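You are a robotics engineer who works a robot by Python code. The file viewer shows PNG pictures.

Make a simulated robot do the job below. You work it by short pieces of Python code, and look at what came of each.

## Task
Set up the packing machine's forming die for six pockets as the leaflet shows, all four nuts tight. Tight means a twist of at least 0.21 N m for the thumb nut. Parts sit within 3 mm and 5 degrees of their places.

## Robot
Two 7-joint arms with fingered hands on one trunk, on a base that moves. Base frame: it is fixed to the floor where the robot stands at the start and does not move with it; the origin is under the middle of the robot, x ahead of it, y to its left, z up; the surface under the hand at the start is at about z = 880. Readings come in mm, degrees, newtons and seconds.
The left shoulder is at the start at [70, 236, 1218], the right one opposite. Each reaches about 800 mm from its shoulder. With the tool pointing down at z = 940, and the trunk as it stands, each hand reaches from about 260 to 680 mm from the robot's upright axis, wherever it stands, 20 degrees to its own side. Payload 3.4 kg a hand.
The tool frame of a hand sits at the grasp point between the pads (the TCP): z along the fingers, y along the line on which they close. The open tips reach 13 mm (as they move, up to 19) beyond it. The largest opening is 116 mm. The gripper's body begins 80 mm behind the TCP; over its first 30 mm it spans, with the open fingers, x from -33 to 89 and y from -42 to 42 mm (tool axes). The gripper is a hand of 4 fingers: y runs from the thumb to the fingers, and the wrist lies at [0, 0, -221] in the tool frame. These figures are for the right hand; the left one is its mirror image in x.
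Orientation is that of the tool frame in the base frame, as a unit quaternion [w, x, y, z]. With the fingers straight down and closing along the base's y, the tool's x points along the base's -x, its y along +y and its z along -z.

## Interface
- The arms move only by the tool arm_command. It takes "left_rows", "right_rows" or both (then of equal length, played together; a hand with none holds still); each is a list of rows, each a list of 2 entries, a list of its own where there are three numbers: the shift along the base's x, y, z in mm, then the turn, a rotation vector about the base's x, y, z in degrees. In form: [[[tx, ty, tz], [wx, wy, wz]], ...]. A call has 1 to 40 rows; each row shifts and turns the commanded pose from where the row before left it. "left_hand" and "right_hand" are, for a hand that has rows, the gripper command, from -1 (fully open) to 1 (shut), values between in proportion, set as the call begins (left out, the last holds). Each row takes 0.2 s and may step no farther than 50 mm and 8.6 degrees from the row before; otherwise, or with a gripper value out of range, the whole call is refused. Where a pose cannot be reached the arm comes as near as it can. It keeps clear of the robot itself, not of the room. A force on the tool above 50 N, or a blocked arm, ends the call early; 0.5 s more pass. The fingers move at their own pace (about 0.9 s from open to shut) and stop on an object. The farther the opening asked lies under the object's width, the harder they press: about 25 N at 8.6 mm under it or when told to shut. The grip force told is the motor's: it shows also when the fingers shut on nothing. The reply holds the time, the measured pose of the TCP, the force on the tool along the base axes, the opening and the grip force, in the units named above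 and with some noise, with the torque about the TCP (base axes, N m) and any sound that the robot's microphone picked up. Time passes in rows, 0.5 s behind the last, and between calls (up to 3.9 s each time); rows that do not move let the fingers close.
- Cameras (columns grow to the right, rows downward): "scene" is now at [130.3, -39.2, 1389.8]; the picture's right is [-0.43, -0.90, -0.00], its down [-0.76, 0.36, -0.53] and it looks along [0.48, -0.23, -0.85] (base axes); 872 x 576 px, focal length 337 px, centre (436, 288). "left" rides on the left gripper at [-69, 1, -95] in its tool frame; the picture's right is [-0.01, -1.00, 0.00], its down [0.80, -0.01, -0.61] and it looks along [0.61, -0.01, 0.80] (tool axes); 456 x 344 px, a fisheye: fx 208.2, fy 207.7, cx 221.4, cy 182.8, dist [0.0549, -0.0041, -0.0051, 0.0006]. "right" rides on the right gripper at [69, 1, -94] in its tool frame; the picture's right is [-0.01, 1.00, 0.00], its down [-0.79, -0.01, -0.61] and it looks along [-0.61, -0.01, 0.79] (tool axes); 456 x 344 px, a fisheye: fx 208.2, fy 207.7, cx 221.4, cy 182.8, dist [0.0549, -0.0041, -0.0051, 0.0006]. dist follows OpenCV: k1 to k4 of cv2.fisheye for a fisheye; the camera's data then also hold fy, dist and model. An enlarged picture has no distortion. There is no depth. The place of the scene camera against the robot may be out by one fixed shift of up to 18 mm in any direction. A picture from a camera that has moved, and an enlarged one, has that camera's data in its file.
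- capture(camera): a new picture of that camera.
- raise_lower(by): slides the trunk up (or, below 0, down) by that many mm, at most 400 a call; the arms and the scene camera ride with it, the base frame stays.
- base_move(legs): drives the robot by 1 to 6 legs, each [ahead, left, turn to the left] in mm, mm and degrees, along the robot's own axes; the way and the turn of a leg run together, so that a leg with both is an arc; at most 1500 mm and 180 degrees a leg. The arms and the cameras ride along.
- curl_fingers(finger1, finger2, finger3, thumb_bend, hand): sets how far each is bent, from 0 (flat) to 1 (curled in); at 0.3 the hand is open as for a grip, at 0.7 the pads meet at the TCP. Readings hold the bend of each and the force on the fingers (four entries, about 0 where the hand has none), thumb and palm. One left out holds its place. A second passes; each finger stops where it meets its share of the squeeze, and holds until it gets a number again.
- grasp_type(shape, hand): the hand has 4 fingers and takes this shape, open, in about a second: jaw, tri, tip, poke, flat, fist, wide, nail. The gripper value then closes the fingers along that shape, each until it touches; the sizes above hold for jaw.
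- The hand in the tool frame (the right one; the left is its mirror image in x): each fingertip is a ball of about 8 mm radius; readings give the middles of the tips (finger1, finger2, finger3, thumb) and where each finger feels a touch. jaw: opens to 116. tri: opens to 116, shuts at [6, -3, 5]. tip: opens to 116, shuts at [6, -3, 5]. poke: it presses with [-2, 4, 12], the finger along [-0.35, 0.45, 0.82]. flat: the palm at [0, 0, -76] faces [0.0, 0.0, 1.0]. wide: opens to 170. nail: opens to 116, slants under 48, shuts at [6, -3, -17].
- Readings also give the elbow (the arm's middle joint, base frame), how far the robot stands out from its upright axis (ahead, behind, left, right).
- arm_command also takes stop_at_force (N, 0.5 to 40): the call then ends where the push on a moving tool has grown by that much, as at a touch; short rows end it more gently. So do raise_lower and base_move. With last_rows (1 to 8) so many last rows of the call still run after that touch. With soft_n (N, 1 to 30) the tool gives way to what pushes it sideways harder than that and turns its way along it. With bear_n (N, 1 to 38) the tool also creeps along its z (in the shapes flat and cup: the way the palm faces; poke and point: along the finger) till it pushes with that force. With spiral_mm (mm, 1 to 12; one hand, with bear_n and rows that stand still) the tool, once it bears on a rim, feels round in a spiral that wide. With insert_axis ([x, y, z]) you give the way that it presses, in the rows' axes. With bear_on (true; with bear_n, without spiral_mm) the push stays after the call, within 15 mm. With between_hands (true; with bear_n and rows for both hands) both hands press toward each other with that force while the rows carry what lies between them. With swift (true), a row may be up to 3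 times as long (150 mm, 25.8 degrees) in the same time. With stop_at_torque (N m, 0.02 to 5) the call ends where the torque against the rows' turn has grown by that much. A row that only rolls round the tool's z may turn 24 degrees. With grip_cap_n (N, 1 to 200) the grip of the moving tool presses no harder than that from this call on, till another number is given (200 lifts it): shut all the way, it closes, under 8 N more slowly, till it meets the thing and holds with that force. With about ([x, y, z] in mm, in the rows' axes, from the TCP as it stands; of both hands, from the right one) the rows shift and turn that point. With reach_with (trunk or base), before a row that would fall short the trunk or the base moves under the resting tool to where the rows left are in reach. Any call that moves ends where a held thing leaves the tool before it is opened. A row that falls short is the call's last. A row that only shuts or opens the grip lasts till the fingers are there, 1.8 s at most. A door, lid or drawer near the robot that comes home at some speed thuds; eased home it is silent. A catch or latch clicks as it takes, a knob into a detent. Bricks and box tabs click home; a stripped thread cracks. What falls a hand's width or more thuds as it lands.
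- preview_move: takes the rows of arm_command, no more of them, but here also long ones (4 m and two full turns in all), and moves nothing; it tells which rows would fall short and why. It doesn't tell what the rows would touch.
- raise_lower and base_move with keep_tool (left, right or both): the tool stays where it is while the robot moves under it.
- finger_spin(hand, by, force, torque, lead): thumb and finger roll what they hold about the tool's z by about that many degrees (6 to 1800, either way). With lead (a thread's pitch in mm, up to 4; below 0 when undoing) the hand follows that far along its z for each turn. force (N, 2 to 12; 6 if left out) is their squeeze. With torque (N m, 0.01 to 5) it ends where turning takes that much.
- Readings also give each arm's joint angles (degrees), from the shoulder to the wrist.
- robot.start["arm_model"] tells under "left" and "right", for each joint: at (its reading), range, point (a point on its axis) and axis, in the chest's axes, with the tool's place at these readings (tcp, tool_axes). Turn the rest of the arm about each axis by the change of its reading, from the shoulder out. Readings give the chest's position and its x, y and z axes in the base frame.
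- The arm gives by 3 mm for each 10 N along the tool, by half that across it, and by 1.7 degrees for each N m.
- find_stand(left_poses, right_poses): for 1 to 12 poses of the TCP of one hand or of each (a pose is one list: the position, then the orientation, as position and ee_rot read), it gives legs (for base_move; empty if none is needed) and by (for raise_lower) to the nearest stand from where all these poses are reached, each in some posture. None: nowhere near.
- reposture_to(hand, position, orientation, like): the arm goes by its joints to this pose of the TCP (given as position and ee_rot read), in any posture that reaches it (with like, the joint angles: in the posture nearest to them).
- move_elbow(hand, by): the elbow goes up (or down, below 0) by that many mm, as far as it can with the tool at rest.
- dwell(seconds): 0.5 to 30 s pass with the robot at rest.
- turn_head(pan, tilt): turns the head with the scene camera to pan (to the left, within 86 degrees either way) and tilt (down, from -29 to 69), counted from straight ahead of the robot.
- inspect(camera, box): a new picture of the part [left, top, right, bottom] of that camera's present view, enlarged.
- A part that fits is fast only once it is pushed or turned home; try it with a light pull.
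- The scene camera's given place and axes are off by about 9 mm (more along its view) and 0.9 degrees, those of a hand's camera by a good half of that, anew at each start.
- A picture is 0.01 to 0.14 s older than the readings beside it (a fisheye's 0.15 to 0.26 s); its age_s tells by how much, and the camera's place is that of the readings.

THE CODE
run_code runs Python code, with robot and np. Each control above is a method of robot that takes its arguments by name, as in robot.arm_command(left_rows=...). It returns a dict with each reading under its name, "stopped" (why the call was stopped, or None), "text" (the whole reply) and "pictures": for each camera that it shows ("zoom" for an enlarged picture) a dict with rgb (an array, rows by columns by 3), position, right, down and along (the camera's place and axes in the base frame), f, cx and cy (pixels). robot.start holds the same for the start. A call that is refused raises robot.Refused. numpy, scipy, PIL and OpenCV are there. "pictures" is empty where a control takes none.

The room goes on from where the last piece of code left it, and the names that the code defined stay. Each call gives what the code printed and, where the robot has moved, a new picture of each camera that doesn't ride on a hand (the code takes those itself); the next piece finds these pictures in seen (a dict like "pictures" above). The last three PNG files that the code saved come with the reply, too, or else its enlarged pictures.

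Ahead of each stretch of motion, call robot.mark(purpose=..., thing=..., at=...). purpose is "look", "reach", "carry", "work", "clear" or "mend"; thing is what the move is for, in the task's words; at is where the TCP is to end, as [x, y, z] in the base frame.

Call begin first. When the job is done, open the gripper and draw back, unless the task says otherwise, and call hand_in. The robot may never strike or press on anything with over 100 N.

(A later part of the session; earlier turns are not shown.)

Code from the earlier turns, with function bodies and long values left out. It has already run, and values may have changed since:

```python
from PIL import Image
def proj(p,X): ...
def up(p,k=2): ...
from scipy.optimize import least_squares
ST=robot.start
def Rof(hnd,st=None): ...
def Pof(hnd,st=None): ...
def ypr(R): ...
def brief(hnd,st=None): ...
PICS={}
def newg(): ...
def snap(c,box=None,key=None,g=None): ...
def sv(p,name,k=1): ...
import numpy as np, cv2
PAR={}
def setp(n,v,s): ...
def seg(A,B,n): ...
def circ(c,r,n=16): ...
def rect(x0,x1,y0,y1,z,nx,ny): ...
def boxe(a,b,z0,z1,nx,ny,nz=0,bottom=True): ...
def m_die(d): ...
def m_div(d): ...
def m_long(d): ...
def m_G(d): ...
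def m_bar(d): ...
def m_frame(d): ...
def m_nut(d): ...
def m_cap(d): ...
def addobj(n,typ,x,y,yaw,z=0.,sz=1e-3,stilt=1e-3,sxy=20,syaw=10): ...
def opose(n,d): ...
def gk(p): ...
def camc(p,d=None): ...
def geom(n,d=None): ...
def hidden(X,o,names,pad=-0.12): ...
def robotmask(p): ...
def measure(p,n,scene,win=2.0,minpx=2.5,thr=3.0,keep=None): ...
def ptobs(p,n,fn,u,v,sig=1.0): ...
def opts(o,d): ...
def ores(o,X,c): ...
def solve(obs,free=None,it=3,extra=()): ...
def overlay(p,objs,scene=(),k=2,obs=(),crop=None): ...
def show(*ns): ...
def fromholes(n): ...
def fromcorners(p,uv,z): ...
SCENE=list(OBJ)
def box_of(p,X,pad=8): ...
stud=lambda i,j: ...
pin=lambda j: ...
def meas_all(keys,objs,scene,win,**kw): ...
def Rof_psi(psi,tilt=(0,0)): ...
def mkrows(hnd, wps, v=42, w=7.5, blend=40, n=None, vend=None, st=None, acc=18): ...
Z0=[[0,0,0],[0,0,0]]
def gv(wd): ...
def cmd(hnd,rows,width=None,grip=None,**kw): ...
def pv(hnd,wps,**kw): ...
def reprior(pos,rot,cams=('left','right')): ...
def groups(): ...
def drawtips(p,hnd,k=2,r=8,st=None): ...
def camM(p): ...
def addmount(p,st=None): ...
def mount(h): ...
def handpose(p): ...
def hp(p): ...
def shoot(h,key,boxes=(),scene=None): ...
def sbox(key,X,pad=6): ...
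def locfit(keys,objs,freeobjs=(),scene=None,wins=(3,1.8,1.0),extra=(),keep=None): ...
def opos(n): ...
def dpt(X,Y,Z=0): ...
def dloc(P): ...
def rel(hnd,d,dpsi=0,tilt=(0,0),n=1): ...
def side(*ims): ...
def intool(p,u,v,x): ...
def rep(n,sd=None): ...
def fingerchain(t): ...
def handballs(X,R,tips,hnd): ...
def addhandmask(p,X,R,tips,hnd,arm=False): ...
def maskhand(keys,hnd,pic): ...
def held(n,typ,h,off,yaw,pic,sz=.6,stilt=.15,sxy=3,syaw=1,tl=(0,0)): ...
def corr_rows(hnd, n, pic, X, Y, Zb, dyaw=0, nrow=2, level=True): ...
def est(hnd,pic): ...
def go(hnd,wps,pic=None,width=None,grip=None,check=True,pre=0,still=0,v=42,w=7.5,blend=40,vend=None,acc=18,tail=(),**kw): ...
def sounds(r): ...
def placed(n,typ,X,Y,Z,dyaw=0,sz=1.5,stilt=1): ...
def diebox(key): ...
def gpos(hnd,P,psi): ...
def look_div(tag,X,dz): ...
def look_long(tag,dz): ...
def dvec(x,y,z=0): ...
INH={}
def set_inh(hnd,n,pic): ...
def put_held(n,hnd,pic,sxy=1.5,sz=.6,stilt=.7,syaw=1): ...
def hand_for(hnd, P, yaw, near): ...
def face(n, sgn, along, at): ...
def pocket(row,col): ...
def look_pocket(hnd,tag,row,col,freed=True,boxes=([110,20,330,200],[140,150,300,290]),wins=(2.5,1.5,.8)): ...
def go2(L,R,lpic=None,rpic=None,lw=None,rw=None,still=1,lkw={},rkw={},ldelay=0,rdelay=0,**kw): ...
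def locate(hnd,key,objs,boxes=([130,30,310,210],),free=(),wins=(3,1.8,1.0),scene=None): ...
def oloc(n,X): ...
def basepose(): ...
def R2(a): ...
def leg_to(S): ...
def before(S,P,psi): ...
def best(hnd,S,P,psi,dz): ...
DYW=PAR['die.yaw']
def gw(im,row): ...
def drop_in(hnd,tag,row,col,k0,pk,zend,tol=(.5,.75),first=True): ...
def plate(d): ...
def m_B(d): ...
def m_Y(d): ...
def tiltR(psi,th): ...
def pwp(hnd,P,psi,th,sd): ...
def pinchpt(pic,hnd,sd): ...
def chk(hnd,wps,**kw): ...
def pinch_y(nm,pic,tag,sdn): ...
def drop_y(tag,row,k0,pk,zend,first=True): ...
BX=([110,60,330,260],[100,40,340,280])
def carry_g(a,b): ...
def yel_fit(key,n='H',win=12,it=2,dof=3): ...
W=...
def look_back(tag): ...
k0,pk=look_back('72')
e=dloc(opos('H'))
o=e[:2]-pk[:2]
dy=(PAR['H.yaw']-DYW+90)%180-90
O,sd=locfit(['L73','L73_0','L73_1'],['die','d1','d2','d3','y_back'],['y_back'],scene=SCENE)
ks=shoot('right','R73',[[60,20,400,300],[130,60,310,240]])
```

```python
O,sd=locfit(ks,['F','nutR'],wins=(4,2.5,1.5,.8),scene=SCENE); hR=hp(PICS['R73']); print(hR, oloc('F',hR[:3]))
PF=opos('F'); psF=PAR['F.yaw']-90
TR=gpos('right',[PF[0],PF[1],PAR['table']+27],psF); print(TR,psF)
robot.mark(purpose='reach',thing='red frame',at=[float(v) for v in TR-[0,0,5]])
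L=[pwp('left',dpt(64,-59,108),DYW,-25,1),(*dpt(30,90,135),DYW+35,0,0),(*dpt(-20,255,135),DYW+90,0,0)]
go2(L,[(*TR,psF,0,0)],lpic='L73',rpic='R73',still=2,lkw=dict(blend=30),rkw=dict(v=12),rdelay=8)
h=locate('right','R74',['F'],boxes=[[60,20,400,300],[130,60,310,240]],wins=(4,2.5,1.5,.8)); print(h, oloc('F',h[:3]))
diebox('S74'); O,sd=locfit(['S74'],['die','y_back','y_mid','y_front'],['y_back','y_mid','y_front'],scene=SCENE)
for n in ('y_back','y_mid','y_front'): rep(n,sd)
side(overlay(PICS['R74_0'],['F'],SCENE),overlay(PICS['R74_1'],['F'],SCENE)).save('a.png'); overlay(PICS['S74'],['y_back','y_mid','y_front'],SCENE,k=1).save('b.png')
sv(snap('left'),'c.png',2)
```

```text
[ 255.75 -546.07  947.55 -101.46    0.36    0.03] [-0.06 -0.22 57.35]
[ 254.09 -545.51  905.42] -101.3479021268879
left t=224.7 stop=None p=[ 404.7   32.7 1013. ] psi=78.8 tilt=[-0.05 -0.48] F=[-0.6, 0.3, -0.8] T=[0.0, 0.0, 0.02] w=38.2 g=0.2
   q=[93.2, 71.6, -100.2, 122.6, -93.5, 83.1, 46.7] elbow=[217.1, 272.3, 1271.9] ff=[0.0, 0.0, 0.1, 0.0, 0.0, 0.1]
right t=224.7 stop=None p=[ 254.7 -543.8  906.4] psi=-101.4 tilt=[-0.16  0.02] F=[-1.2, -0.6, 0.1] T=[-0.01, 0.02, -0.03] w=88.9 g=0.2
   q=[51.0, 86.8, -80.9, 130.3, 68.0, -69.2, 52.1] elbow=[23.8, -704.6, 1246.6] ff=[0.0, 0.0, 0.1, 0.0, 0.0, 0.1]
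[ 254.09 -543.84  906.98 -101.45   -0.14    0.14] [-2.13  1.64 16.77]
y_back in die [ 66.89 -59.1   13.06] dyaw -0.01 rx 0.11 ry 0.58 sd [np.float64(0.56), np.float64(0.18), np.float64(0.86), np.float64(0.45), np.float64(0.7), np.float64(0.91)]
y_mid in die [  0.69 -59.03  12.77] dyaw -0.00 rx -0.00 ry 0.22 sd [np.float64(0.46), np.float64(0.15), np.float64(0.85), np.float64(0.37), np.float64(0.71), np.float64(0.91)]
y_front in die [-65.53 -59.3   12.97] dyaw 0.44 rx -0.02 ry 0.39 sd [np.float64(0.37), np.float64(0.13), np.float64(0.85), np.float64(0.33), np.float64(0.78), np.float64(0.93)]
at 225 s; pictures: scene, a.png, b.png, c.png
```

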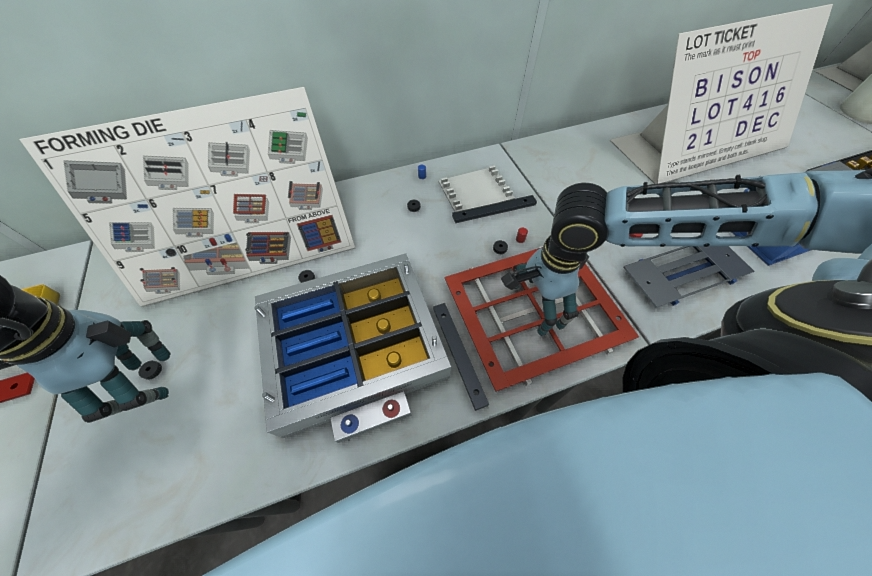

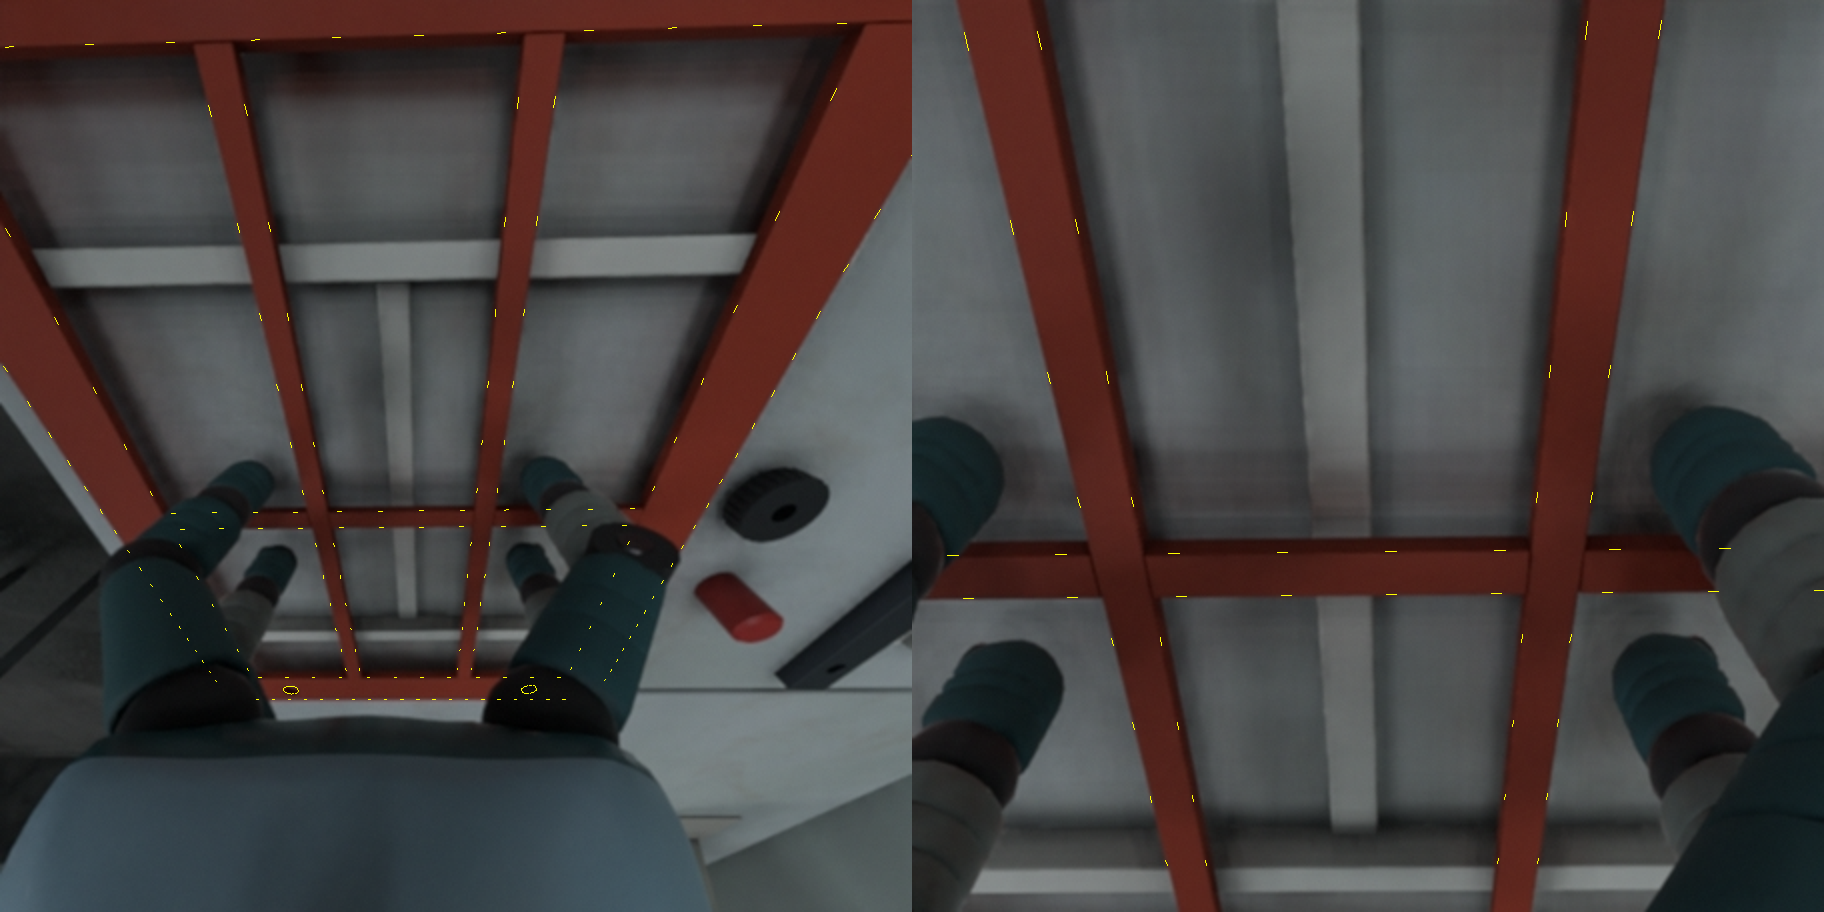

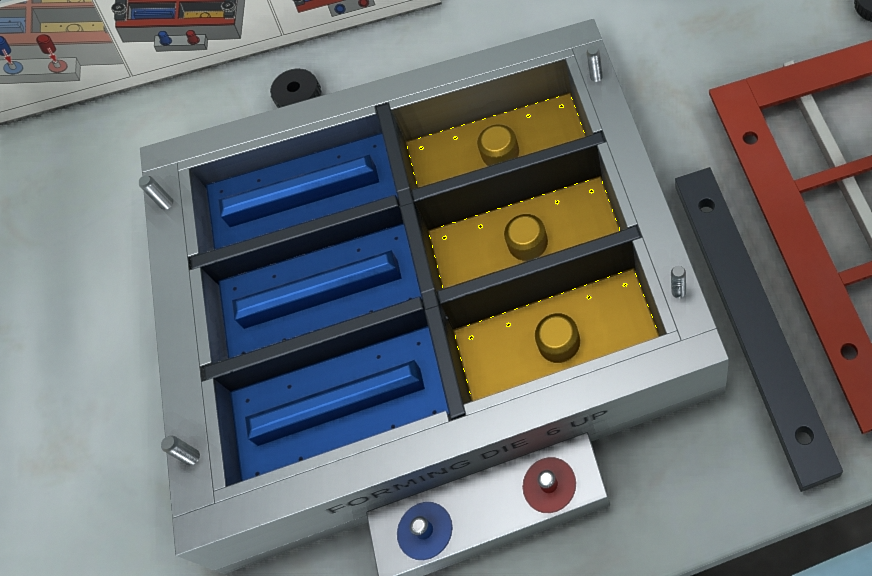

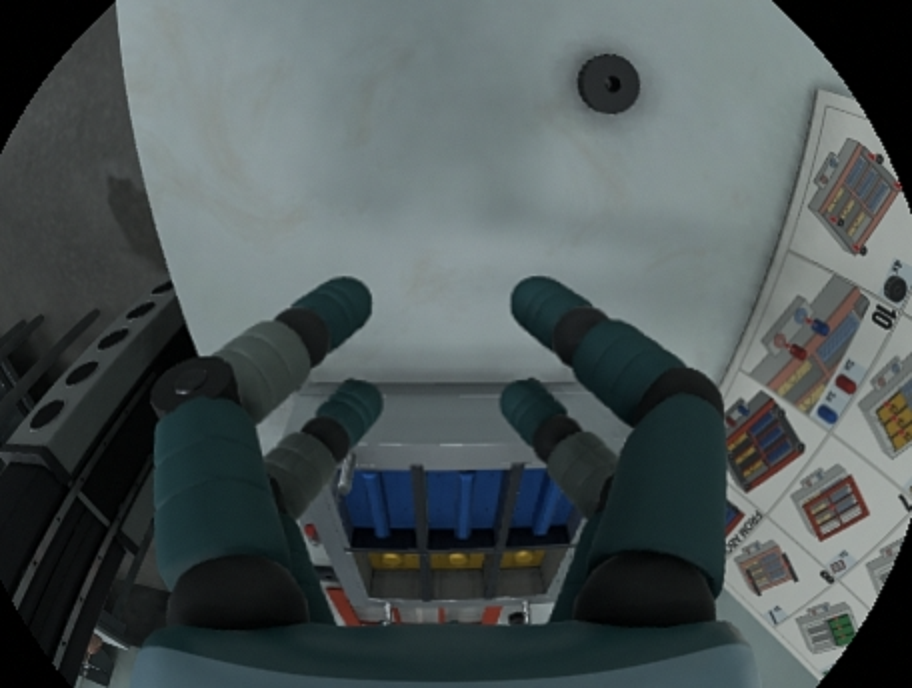

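```python
sv(snap('scene',[15,85,215,235]),'a.png',1); sv(snap('scene',[160,85,360,260]),'b.png',1); sv(snap('scene',[95,185,355,305]),'c.png',2)
```

```text
at 225 s; pictures: a.png, b.png, c.png
```

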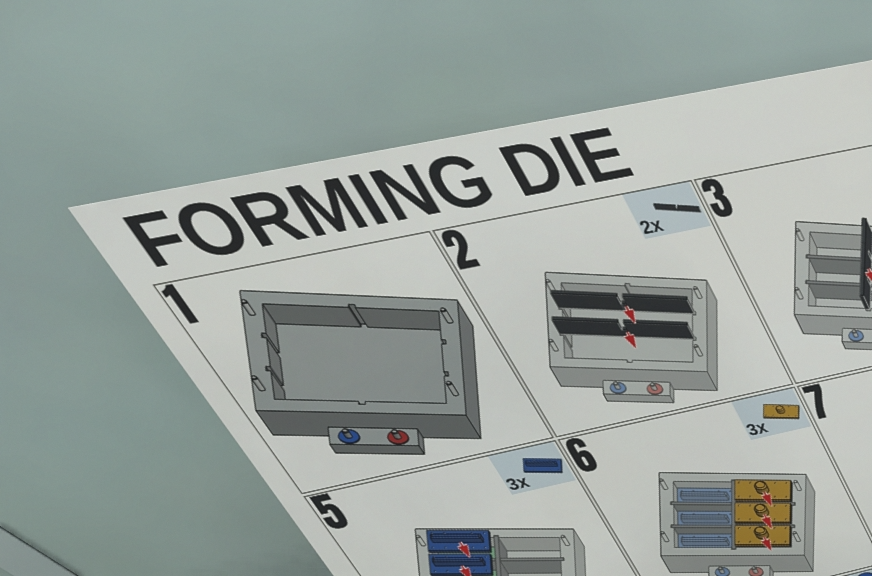

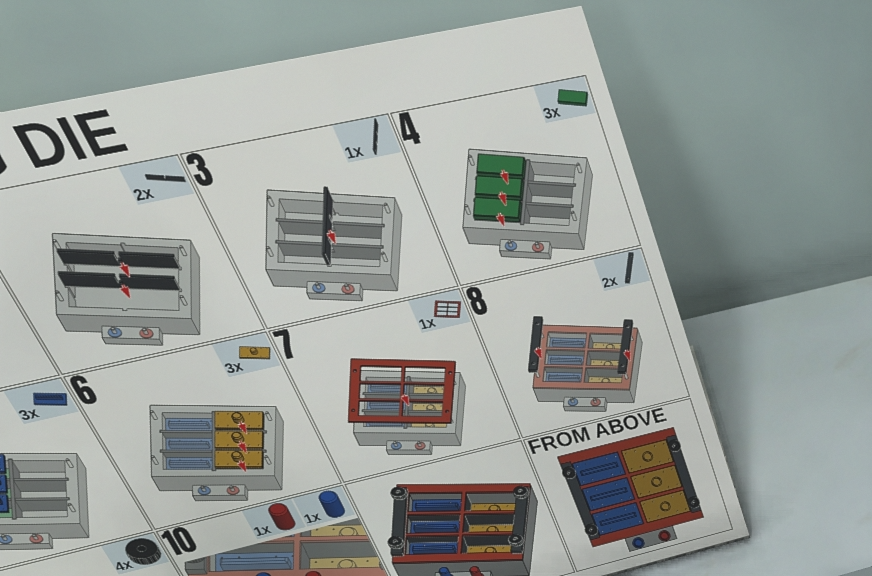

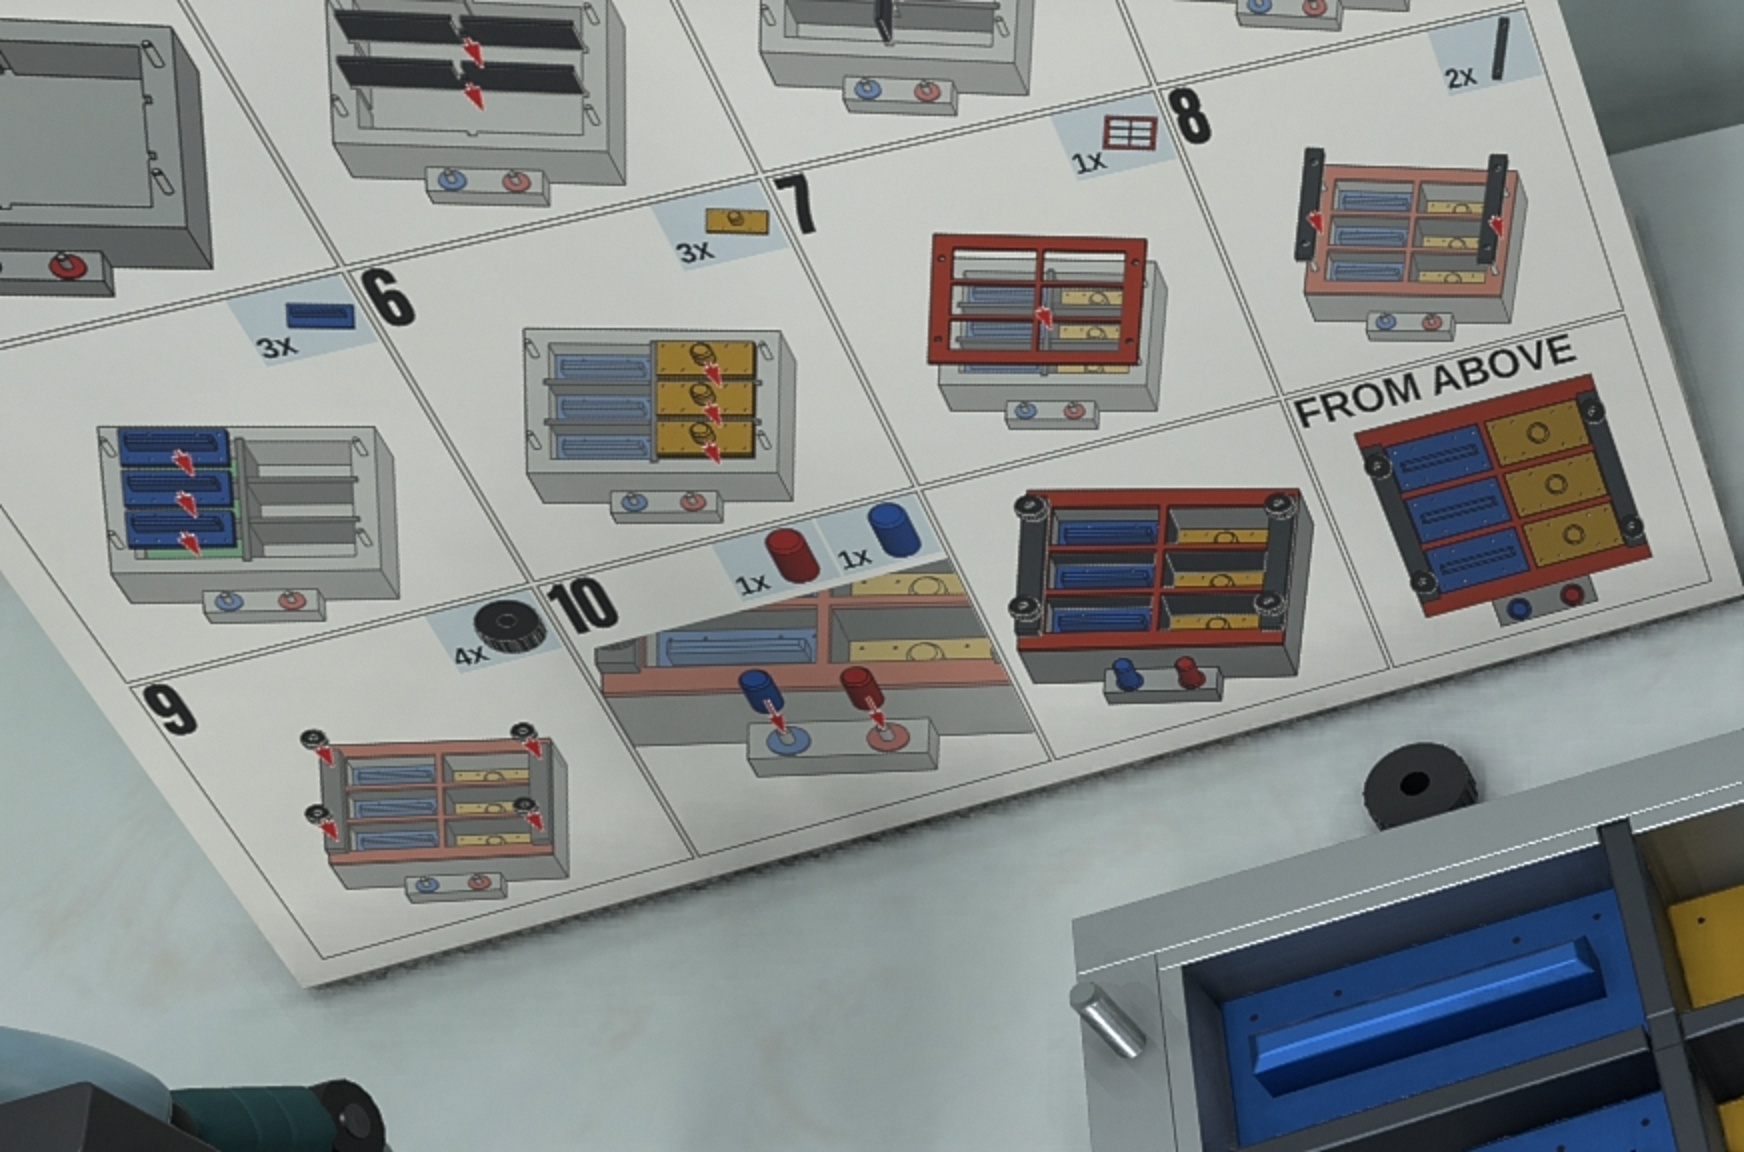

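```python
def tipfit(key,pic,tips,meas):
    p=PICS[key]; c=camc(p); X,Rh=handpose(PICS[pic]); 
    def f(v):
        out=[]
        for t,(top,inn) in zip(tips,meas):
            P=X+Rh.apply(np.array(t)+[v[0],v[1]+np.sign(t[1])*v[4],v[2]]); d=P-c['position']; n=np.linalg.norm(d); d/=n
            a=np.cross(d,c['down']); a/=np.linalg.norm(a); b=np.cross(d,a); th=np.linspace(0,2*np.pi,180)
            uv=np.array(proj(c,P+v[3]*(np.cos(th)[:,None]*a+np.sin(th)[:,None]*b))); uv=uv if uv.shape[-1]==2 else uv.T
            cen=uv.mean(0); out+=[uv[:,1].min()-top,(uv[:,0].min() if cen[0]>228 else uv[:,0].max())-inn]
        return np.r_[out,(v[3]-7.5)/1.0,v[4]/2]
    s=least_squares(f,[0,0,3,8,0]); J=s.jac; print('dx dy dz r dspread',s.x.round(2),'sd',np.sqrt(np.diag(np.linalg.inv(J.T@J))).round(2),s.fun.round(1))
tp=ST['right_fingertips']; print(tp)
tipfit('R74_1','R74',[[19,51.7,5],[-19,51.7,5],[-19,-51.7,5],[19,-51.7,5]],[(406/2,(1651-912)/2),(634/2,(1613-912)/2),(641/2,(1063-912)/2),(417/2,(1003-912)/2)])
tipfit('L58_0','L57',[[-19,26.1,4],[19,26.1,4],[19,-26.1,4],[-19,-26.1,4]],[(290/2,250/2),(570/2,280/2),(570/2,644/2),(289/2,660/2)])
```

```text
[[19.1, 51.3, 5.3], [-19.4, 51.6, 4.6], [-19.1, -51.8, 5.0], [19.1, -51.8, 4.7]]
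dx dy dz r dspread [-0.85  1.34  3.58  7.56  0.31] sd [0.89 0.17 1.14 0.88 1.  ] [ 0.7  0.6  0.4 -0.7 -0.5  0.3 -0.6 -0.3  0.1  0.2]
dx dy dz r dspread [0.75 0.67 7.65 6.85 3.14] sd [0.87 0.12 0.94 0.89 0.93] [ 0.1 -1.2 -0.2  1.6 -0.5 -4.8  0.4  3.9 -0.6  1.6]
at 225 s; pictures: none, as the robot has not moved
```

```python
e=oloc('F',hp(PICS['R74'])[:3]); d=dvec(-1.6-e[0],0-e[1],10.1-e[2]); print(d)
cmd('right',[[(d*f).tolist(),[0,0,0]] for f in (.6,.4)]+[Z0]*2)
h=locate('right','R75',['F'],boxes=[[60,20,400,300],[130,60,310,240]],wins=(4,2.5,1.5,.8)); e=oloc('F',h[:3]); print(h,e)
sv(PICS['R75_1'],'b.png',1)
if 8.6<e[2]<11.3 and abs(e[1])<3.5 and abs(e[0]+1.6)<2.5:
    r=cmd('right',[Z0]*4,width=52,grip_cap_n=24); print(r['right_fingertips'],r['right_finger forces'])
    h=locate('right','R76',['F'],boxes=[[60,20,400,300],[130,60,310,240]],wins=(4,2.5,1.5,.8)); e=oloc('F',h[:3]); print(h,e)
    side(overlay(PICS['R76_0'],['F'],SCENE),overlay(PICS['R76_1'],['F'],SCENE)).save('a.png')
```

```text
[ 0.2  -1.71 -6.67]
right t=225.5 stop=None p=[ 254.5 -545.4  899.7] psi=-101.4 tilt=[-0.23  0.1 ] F=[-0.6, -0.1, 0.3] T=[-0.01, -0.03, -0.01] w=88.9 g=0.1
   q=[50.4, 86.2, -81.3, 129.2, 67.3, -68.4, 51.9] elbow=[25.6, -704.4, 1241.4] ff=[0.0, 0.1, 0.0, 0.0, 0.0, 0.0]
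[ 254.89 -546.02  900.18 -101.45   -0.18    0.15] [-0.92 -0.34  9.98]
right t=227.1 stop=None p=[ 254.3 -545.4  899.3] psi=-101.4 tilt=[-0.32  0.03] F=[-0.9, 0.4, 0.5] T=[-0.04, -0.05, 0.04] w=67.3 g=24.0
   q=[50.3, 86.1, -81.4, 129.3, 67.0, -68.3, 52.1] elbow=[22.4, -703.6, 1243.3] ff=[21.9, 21.4, 20.7, 0.0, 23.8, 0.0]
[[19.3, 42.0, 4.5], [-18.5, 41.8, 5.0], [-19.4, -41.8, 5.3], [19.6, -42.4, 3.0]] [21.9, 21.4, 20.7, 0.0, 23.8, 0.0]
[ 254.54 -545.72  899.3  -101.39   -0.21    0.08] [-1.32 -0.12  9.1 ]
at 227 s; pictures: scene, b.png, a.png
```

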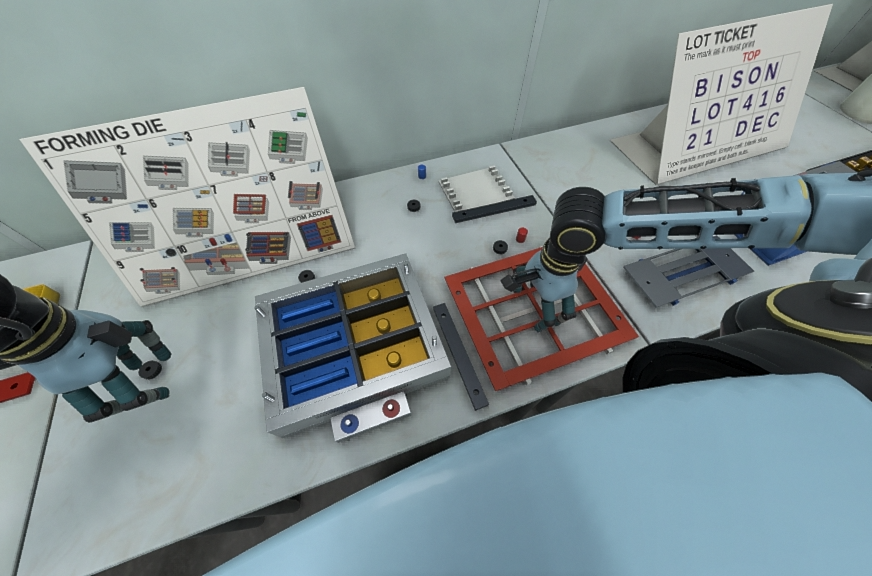

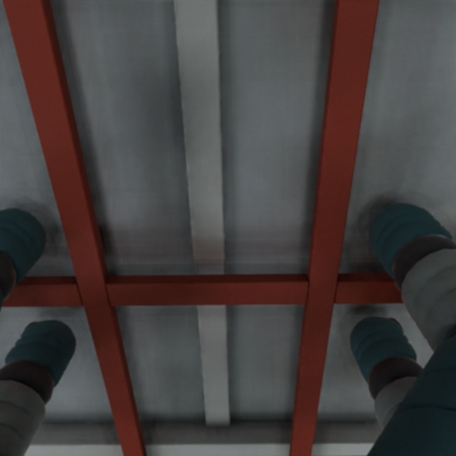

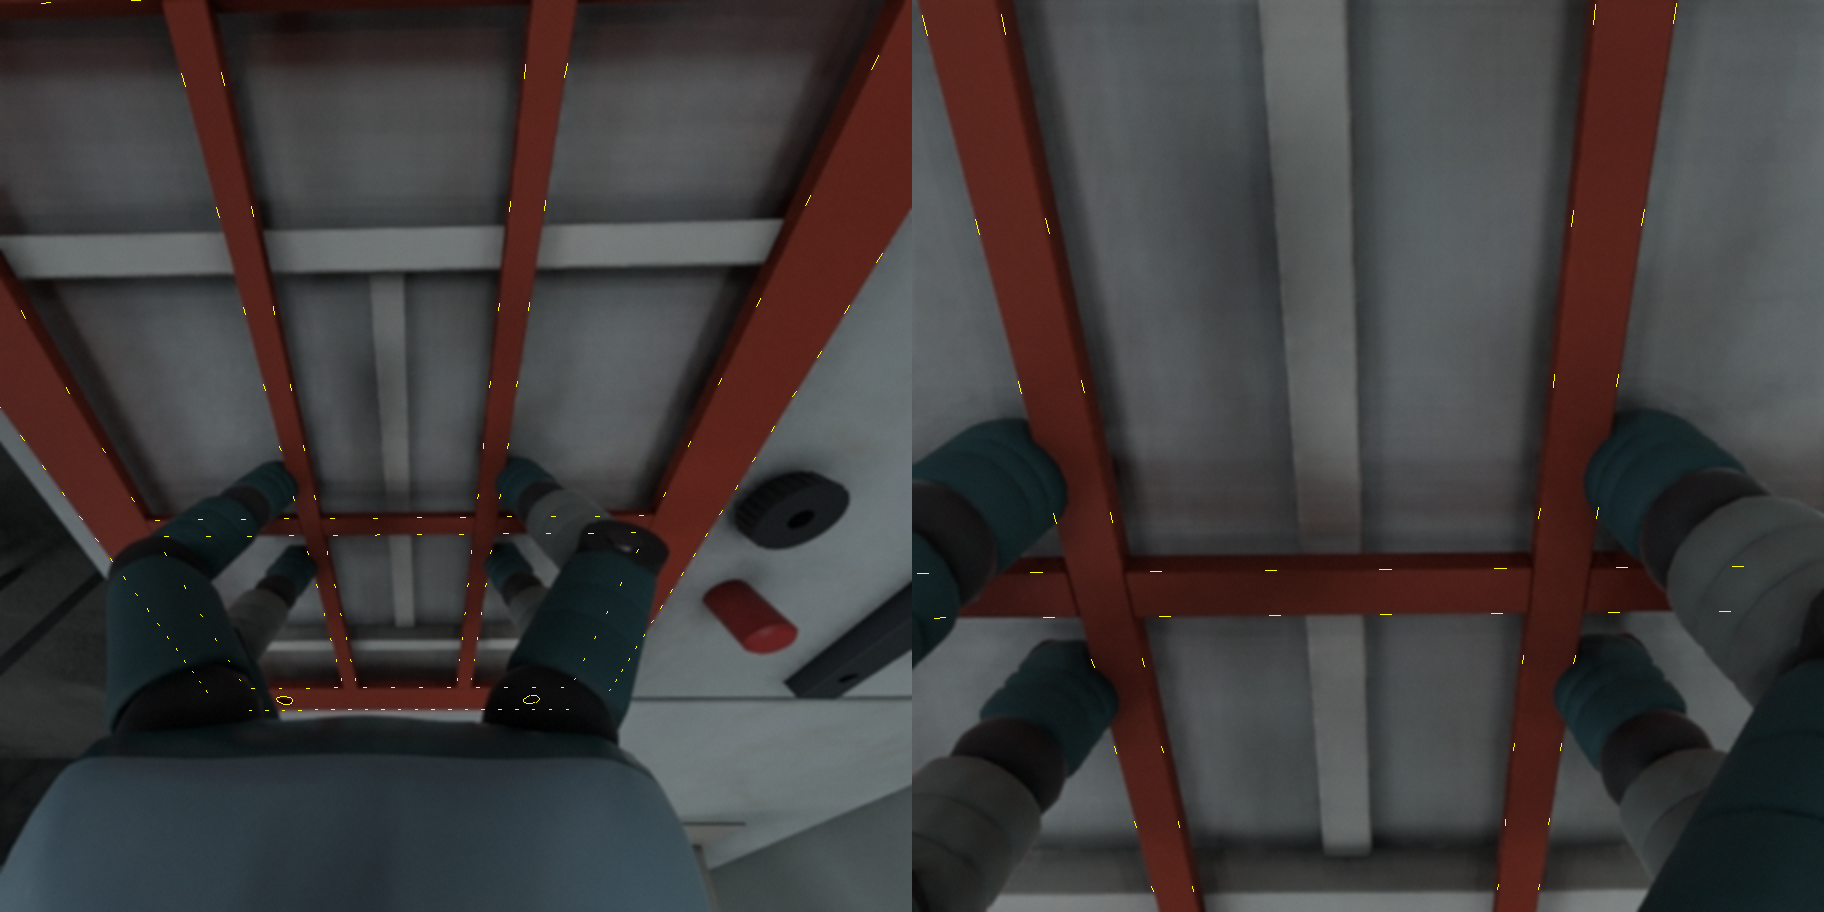

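```python
set_inh('right','F','R76'); print(INH['right'][2])
robot.mark(purpose='carry',thing='red frame',at=[float(v) for v in hand_for('right',dpt(0,0,60),DYW,psF)[:3]])
W=[hand_for('right',opos('F')+[0,0,88],DYW,psF),hand_for('right',dpt(0,0,100),DYW,psF),hand_for('right',dpt(0,0,58),DYW,psF)]
chk('right',[tuple(w) for w in W],blend=20)
r=cmd('right',[[[0,0,s],[0,0,0]] for s in (3,6,8,6)]+[Z0]*2); print(r.get('right_mean force'))
SCENE.remove('F')
ks=shoot('right','R77',[[60,20,400,300],[130,60,310,240]]); carry_g('R76','R77'); put_held('H','right','R77',sz=1,stilt=1.5); maskhand(ks,'right','R77')
sbox('S77',[opos('F')+dvec(i*125,j*145,20) for i in(-1,1) for j in(-1,1)]+[dpt(0,-100,57)])
O,sd=locfit(ks+['S77'],['H','die','barA','nutR'],['H'],scene=SCENE+['H'],wins=(4,2.5,1.5,.8)); rep('H',sd); old=INH['right']; set_inh('right','H','R77'); print(INH['right'][2],(INH['right'][1]*old[1].inv()).as_rotvec(degrees=True))
side(overlay(PICS['R77_0'],['H'],SCENE),overlay(PICS['S77'],['H','die','barA'],SCENE,k=1)).save('a.png')
```

```text
[0.15 1.32 9.09]
13 every row is in reach | right fingertips at the last pose, as now bent (base frame): [[415.0, -212.0, 941.0], [408.0, -250.0, 941.0], [326.0, -233.0, 941.0], [333.0, -196.0, 942.0]]
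right t=228.6 stop=None p=[ 254.9 -546.4  923.9] psi=-101.4 tilt=[-0.16  0.02] F=[-0.6, -0.6, -3.9] T=[0.03, 0.01, 0.01] w=67.2 g=23.4
   q=[52.2, 88.3, -79.0, 131.7, 70.5, -71.1, 51.3] elbow=[17.0, -705.6, 1254.4] ff=[22.5, 21.9, 20.7, 0.0, 23.6, 0.0]
[0.29, -0.03, -2.72]
Traceback (most recent call last):
  File "code105", line 9, in <module>
    O,sd=locfit(ks+['S77'],['H','die','barA','nutR'],['H'],scene=SCENE+['H'],wins=(4,2.5,1.5,.8)); rep('H',sd); old=INH['right']; set_inh('right','H','R77'); print(INH['right'][2],(INH['right'][1]*old[1].inv()).as_rotvec(degrees=True))
         ~~~~~~^^^^^^^^^^^^^^^^^^^^^^^^^^^^^^^^^^^^^^^^^^^^^^^^^^^^^^^^^^^^^^^^^^^^^^^^^^^^^^^^^^
KeyError: 'g:right:271.3,-478.4,1018.23'
at 229 s; pictures: scene, 681_zoom.png, 682_zoom.png, 684_zoom.png
```

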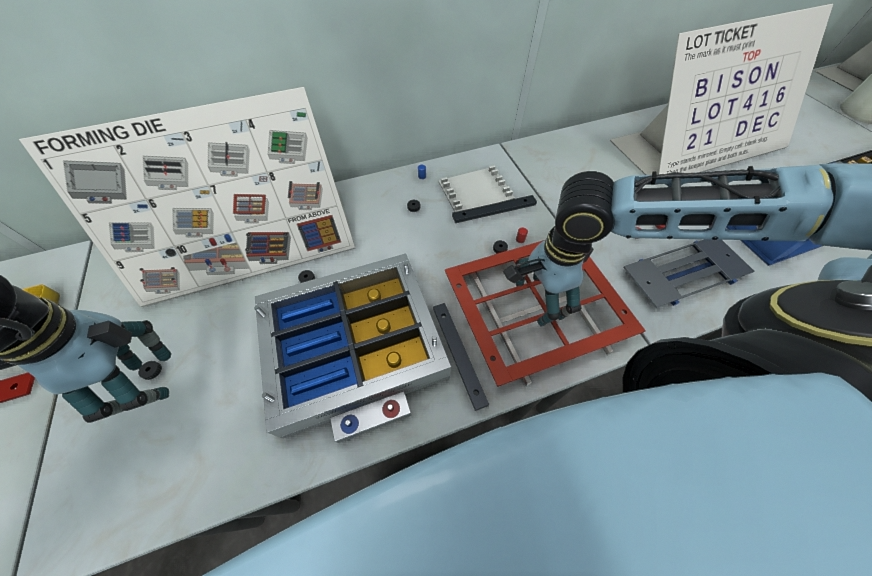

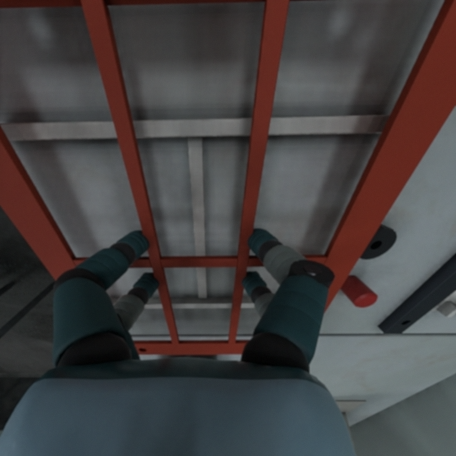

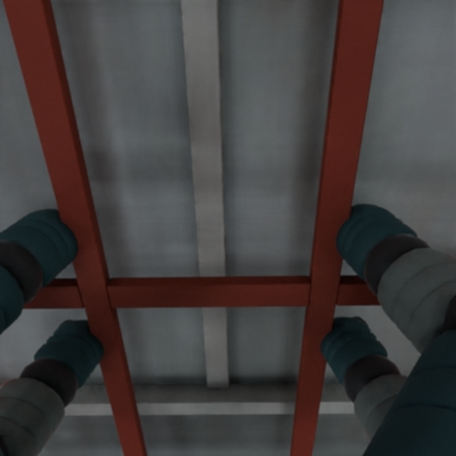

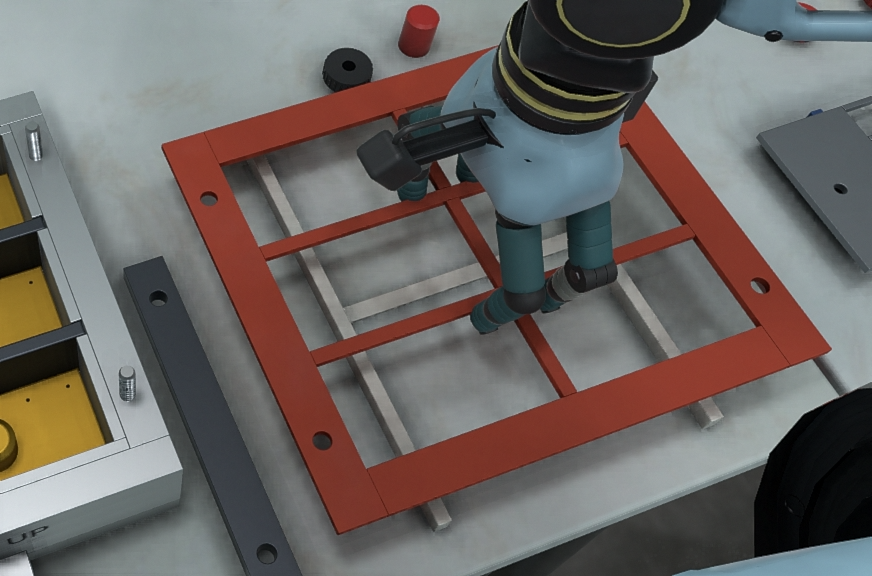

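```python
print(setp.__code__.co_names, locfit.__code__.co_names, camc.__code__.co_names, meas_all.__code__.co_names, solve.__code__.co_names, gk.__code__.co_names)
g=gk(PICS['R77'])
for i in range(6): PAR.pop(g+str(i),None)
camc(PICS['R77']); print([g+str(i) in PAR for i in range(6)])
```

```text
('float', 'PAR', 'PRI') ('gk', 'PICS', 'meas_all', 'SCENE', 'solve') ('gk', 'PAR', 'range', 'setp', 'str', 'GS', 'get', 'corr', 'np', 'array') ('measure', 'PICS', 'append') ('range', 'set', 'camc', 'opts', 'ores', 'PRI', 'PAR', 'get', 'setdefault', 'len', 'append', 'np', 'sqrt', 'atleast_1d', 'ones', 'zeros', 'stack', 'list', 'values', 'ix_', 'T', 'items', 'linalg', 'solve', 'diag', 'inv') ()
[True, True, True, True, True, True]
at 229 s; pictures: none, as the robot has not moved
```

```python
def carry_g(a,b):
    camc(PICS[b]); ga,gb=gk(PICS[a]),gk(PICS[b])
    for i in range(6): PAR[gb+str(i)]=PAR[ga+str(i)]
carry_g('R76','R77'); put_held('H','right','R77',sz=1,stilt=1.5); maskhand(ks,'right','R77')
O,sd=locfit(ks+['S77'],['H','die','barA','nutR'],['H'],scene=SCENE+['H'],wins=(4,2.5,1.5,.8)); rep('H',sd); old=INH['right']; set_inh('right','H','R77'); print(INH['right'][2],(INH['right'][1]*old[1].inv()).as_rotvec(degrees=True))
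side(overlay(PICS['R77_0'],['H'],SCENE),overlay(PICS['S77'],['H','die','barA'],SCENE,k=1)).save('a.png')
```

```text
H in die [ -48.93 -340.15   35.02] dyaw -0.18 rx 0.47 ry 0.20 sd [np.float64(0.18), np.float64(0.17), np.float64(0.33), np.float64(0.04), np.float64(0.07), np.float64(0.07)]
[0.34 1.43 9.12] [0.16 0.33 0.02]
at 229 s; pictures: a.png
```

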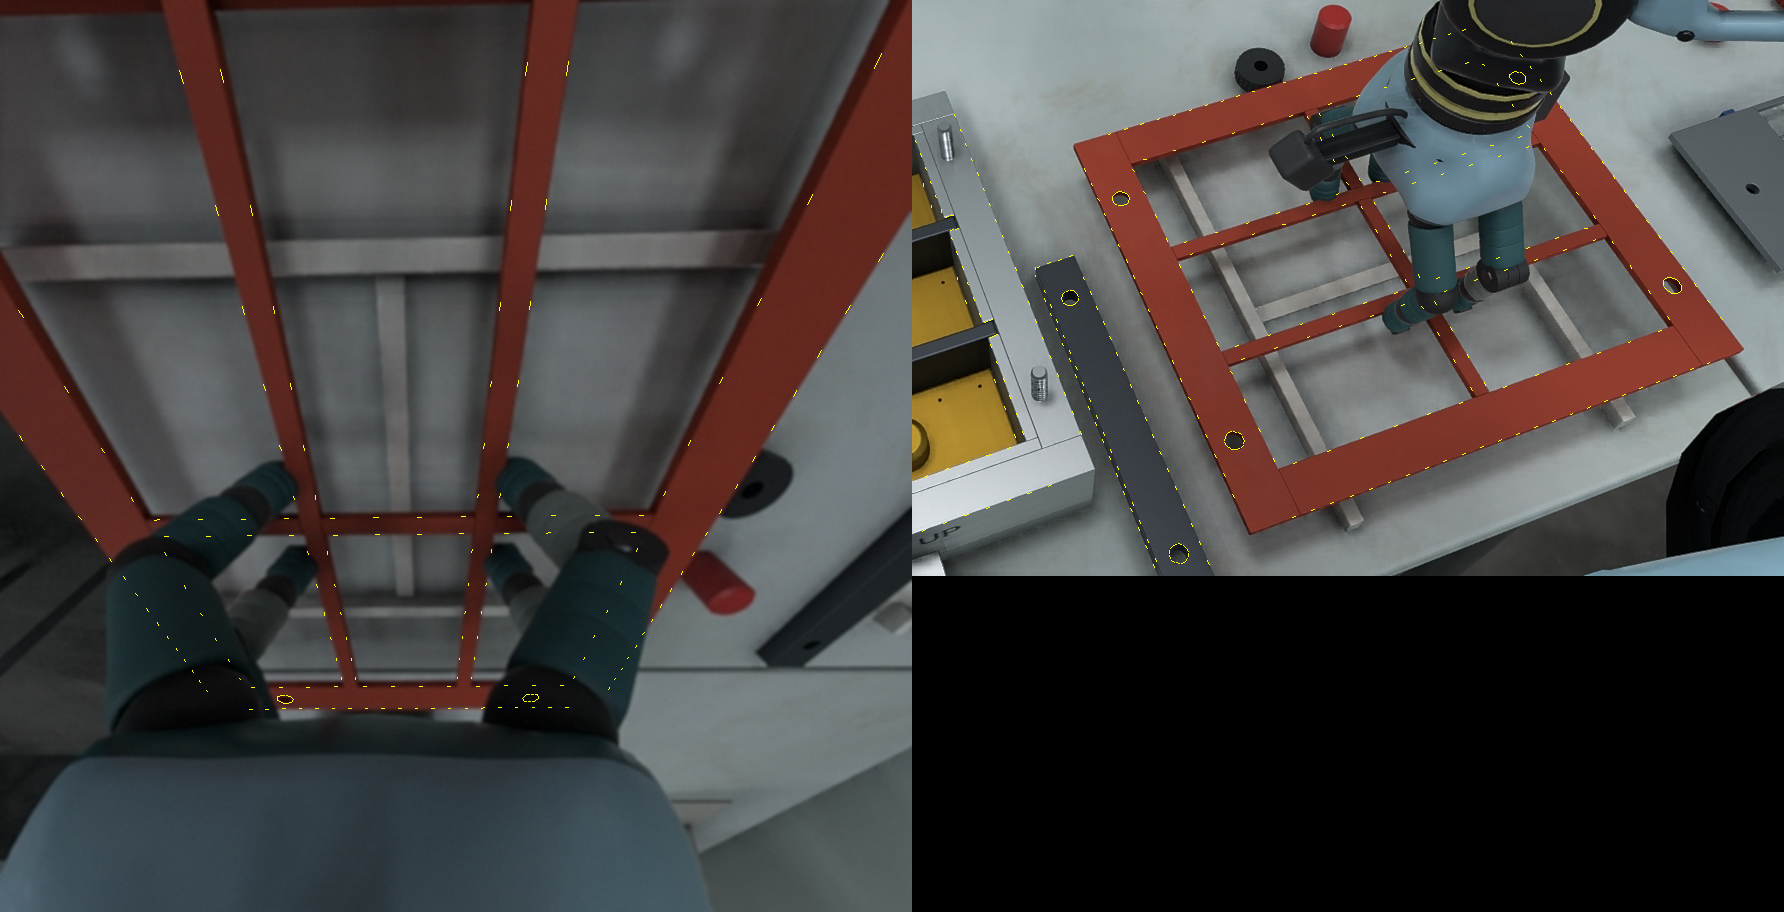

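```python
W=[hand_for('right',dpt(-42,-335,104),DYW,psF),hand_for('right',dpt(0,0,104),DYW,psF),hand_for('right',dpt(0,0,90),DYW,psF)]
print(np.round(W,1))
go('right',[tuple(w) for w in W],pic='R77',still=2,blend=18,v=34,acc=10)
STUD=[(i*75,j*128) for i in(-1,1) for j in(-1,1)]
def look_frame(tag,prev=None,wins=(4,2.5,1.5,.8)):
    k='R'+tag; ks=shoot('right',k,[[60,20,400,300],[130,60,310,240]]); 
    if prev: carry_g(prev,k)
    put_held('H','right',k,sz=1,stilt=1); maskhand(ks,'right',k)
    sbox('S'+tag,[dpt(i*125,j*145,z) for i in(-1,1) for j in(-1,1) for z in (57,95)])
    ss=['S'+tag]
    for n,(x,y) in enumerate(STUD): sbox('S%s_%d'%(tag,n),[dpt(x+i*35,y+j*35,80) for i in(-1,1) for j in(-1,1)]); ss.append('S%s_%d'%(tag,n))
    fx=['die','d1','d2','d3','b_front','b_mid','b_back','y_front','y_mid','y_back']
    O,sd=locfit(ks+ss[:1],['H']+fx,['H'],scene=SCENE+['H'],wins=wins); rep('H',sd); set_inh('right','H',k); print('in hand',INH['right'][2])
    R,t=opose('H',PAR.get)
    for (x,y) in STUD: print((x,y),(dloc(t+R@np.array([x,y,0]))-[x,y,0]).round(2))
    side(overlay(PICS[k+'_0'],['H']+fx,SCENE+['H']),overlay(PICS['S'+tag],['H']+fx,SCENE+['H'],k=1)).save('a.png')
    im=Image.new('RGB',(1744,1152))
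    for n,pos in ((3,(0,0)),(2,(872,0)),(1,(0,576)),(0,(872,576))): im.paste(up(PICS['S%s_%d'%(tag,n)],1),pos)
    im.save('b.png'); return k
k0=look_frame('78')
```

```text
[[ 263.3 -542.7  991.5 -101.4   -0.6   -0. ]
 [ 370.3 -222.5  991.5 -101.4   -0.6   -0. ]
 [ 370.3 -222.5  977.5 -101.4   -0.6   -0. ]]
right t=232.9 stop=None p=[ 369.1 -221.4  979.3] psi=-101.0 tilt=[-0.66 -0.1 ] F=[0.8, 1.3, -3.7] T=[0.0, 0.03, -0.01] w=67.1 g=23.8
   q=[66.9, 15.4, -79.5, 101.0, 68.3, -98.3, 86.3] elbow=[263.8, -505.7, 1171.7] ff=[22.5, 21.7, 20.6, 0.0, 23.6, 0.0]
H in die [-1.51  0.45 89.9 ] dyaw 0.31 rx -0.01 ry -0.06 sd [np.float64(0.05), np.float64(0.06), np.float64(0.07), np.float64(0.03), np.float64(0.05), np.float64(0.05)]
in hand [-0.26  1.54  9.62]
(-75, -128) [-0.82  0.05 89.81]
(-75, 128) [-2.19  0.04 89.83]
(75, -128) [-0.83  0.85 89.97]
(75, 128) [-2.19  0.84 89.99]
at 233 s; pictures: scene, a.png, b.png
```

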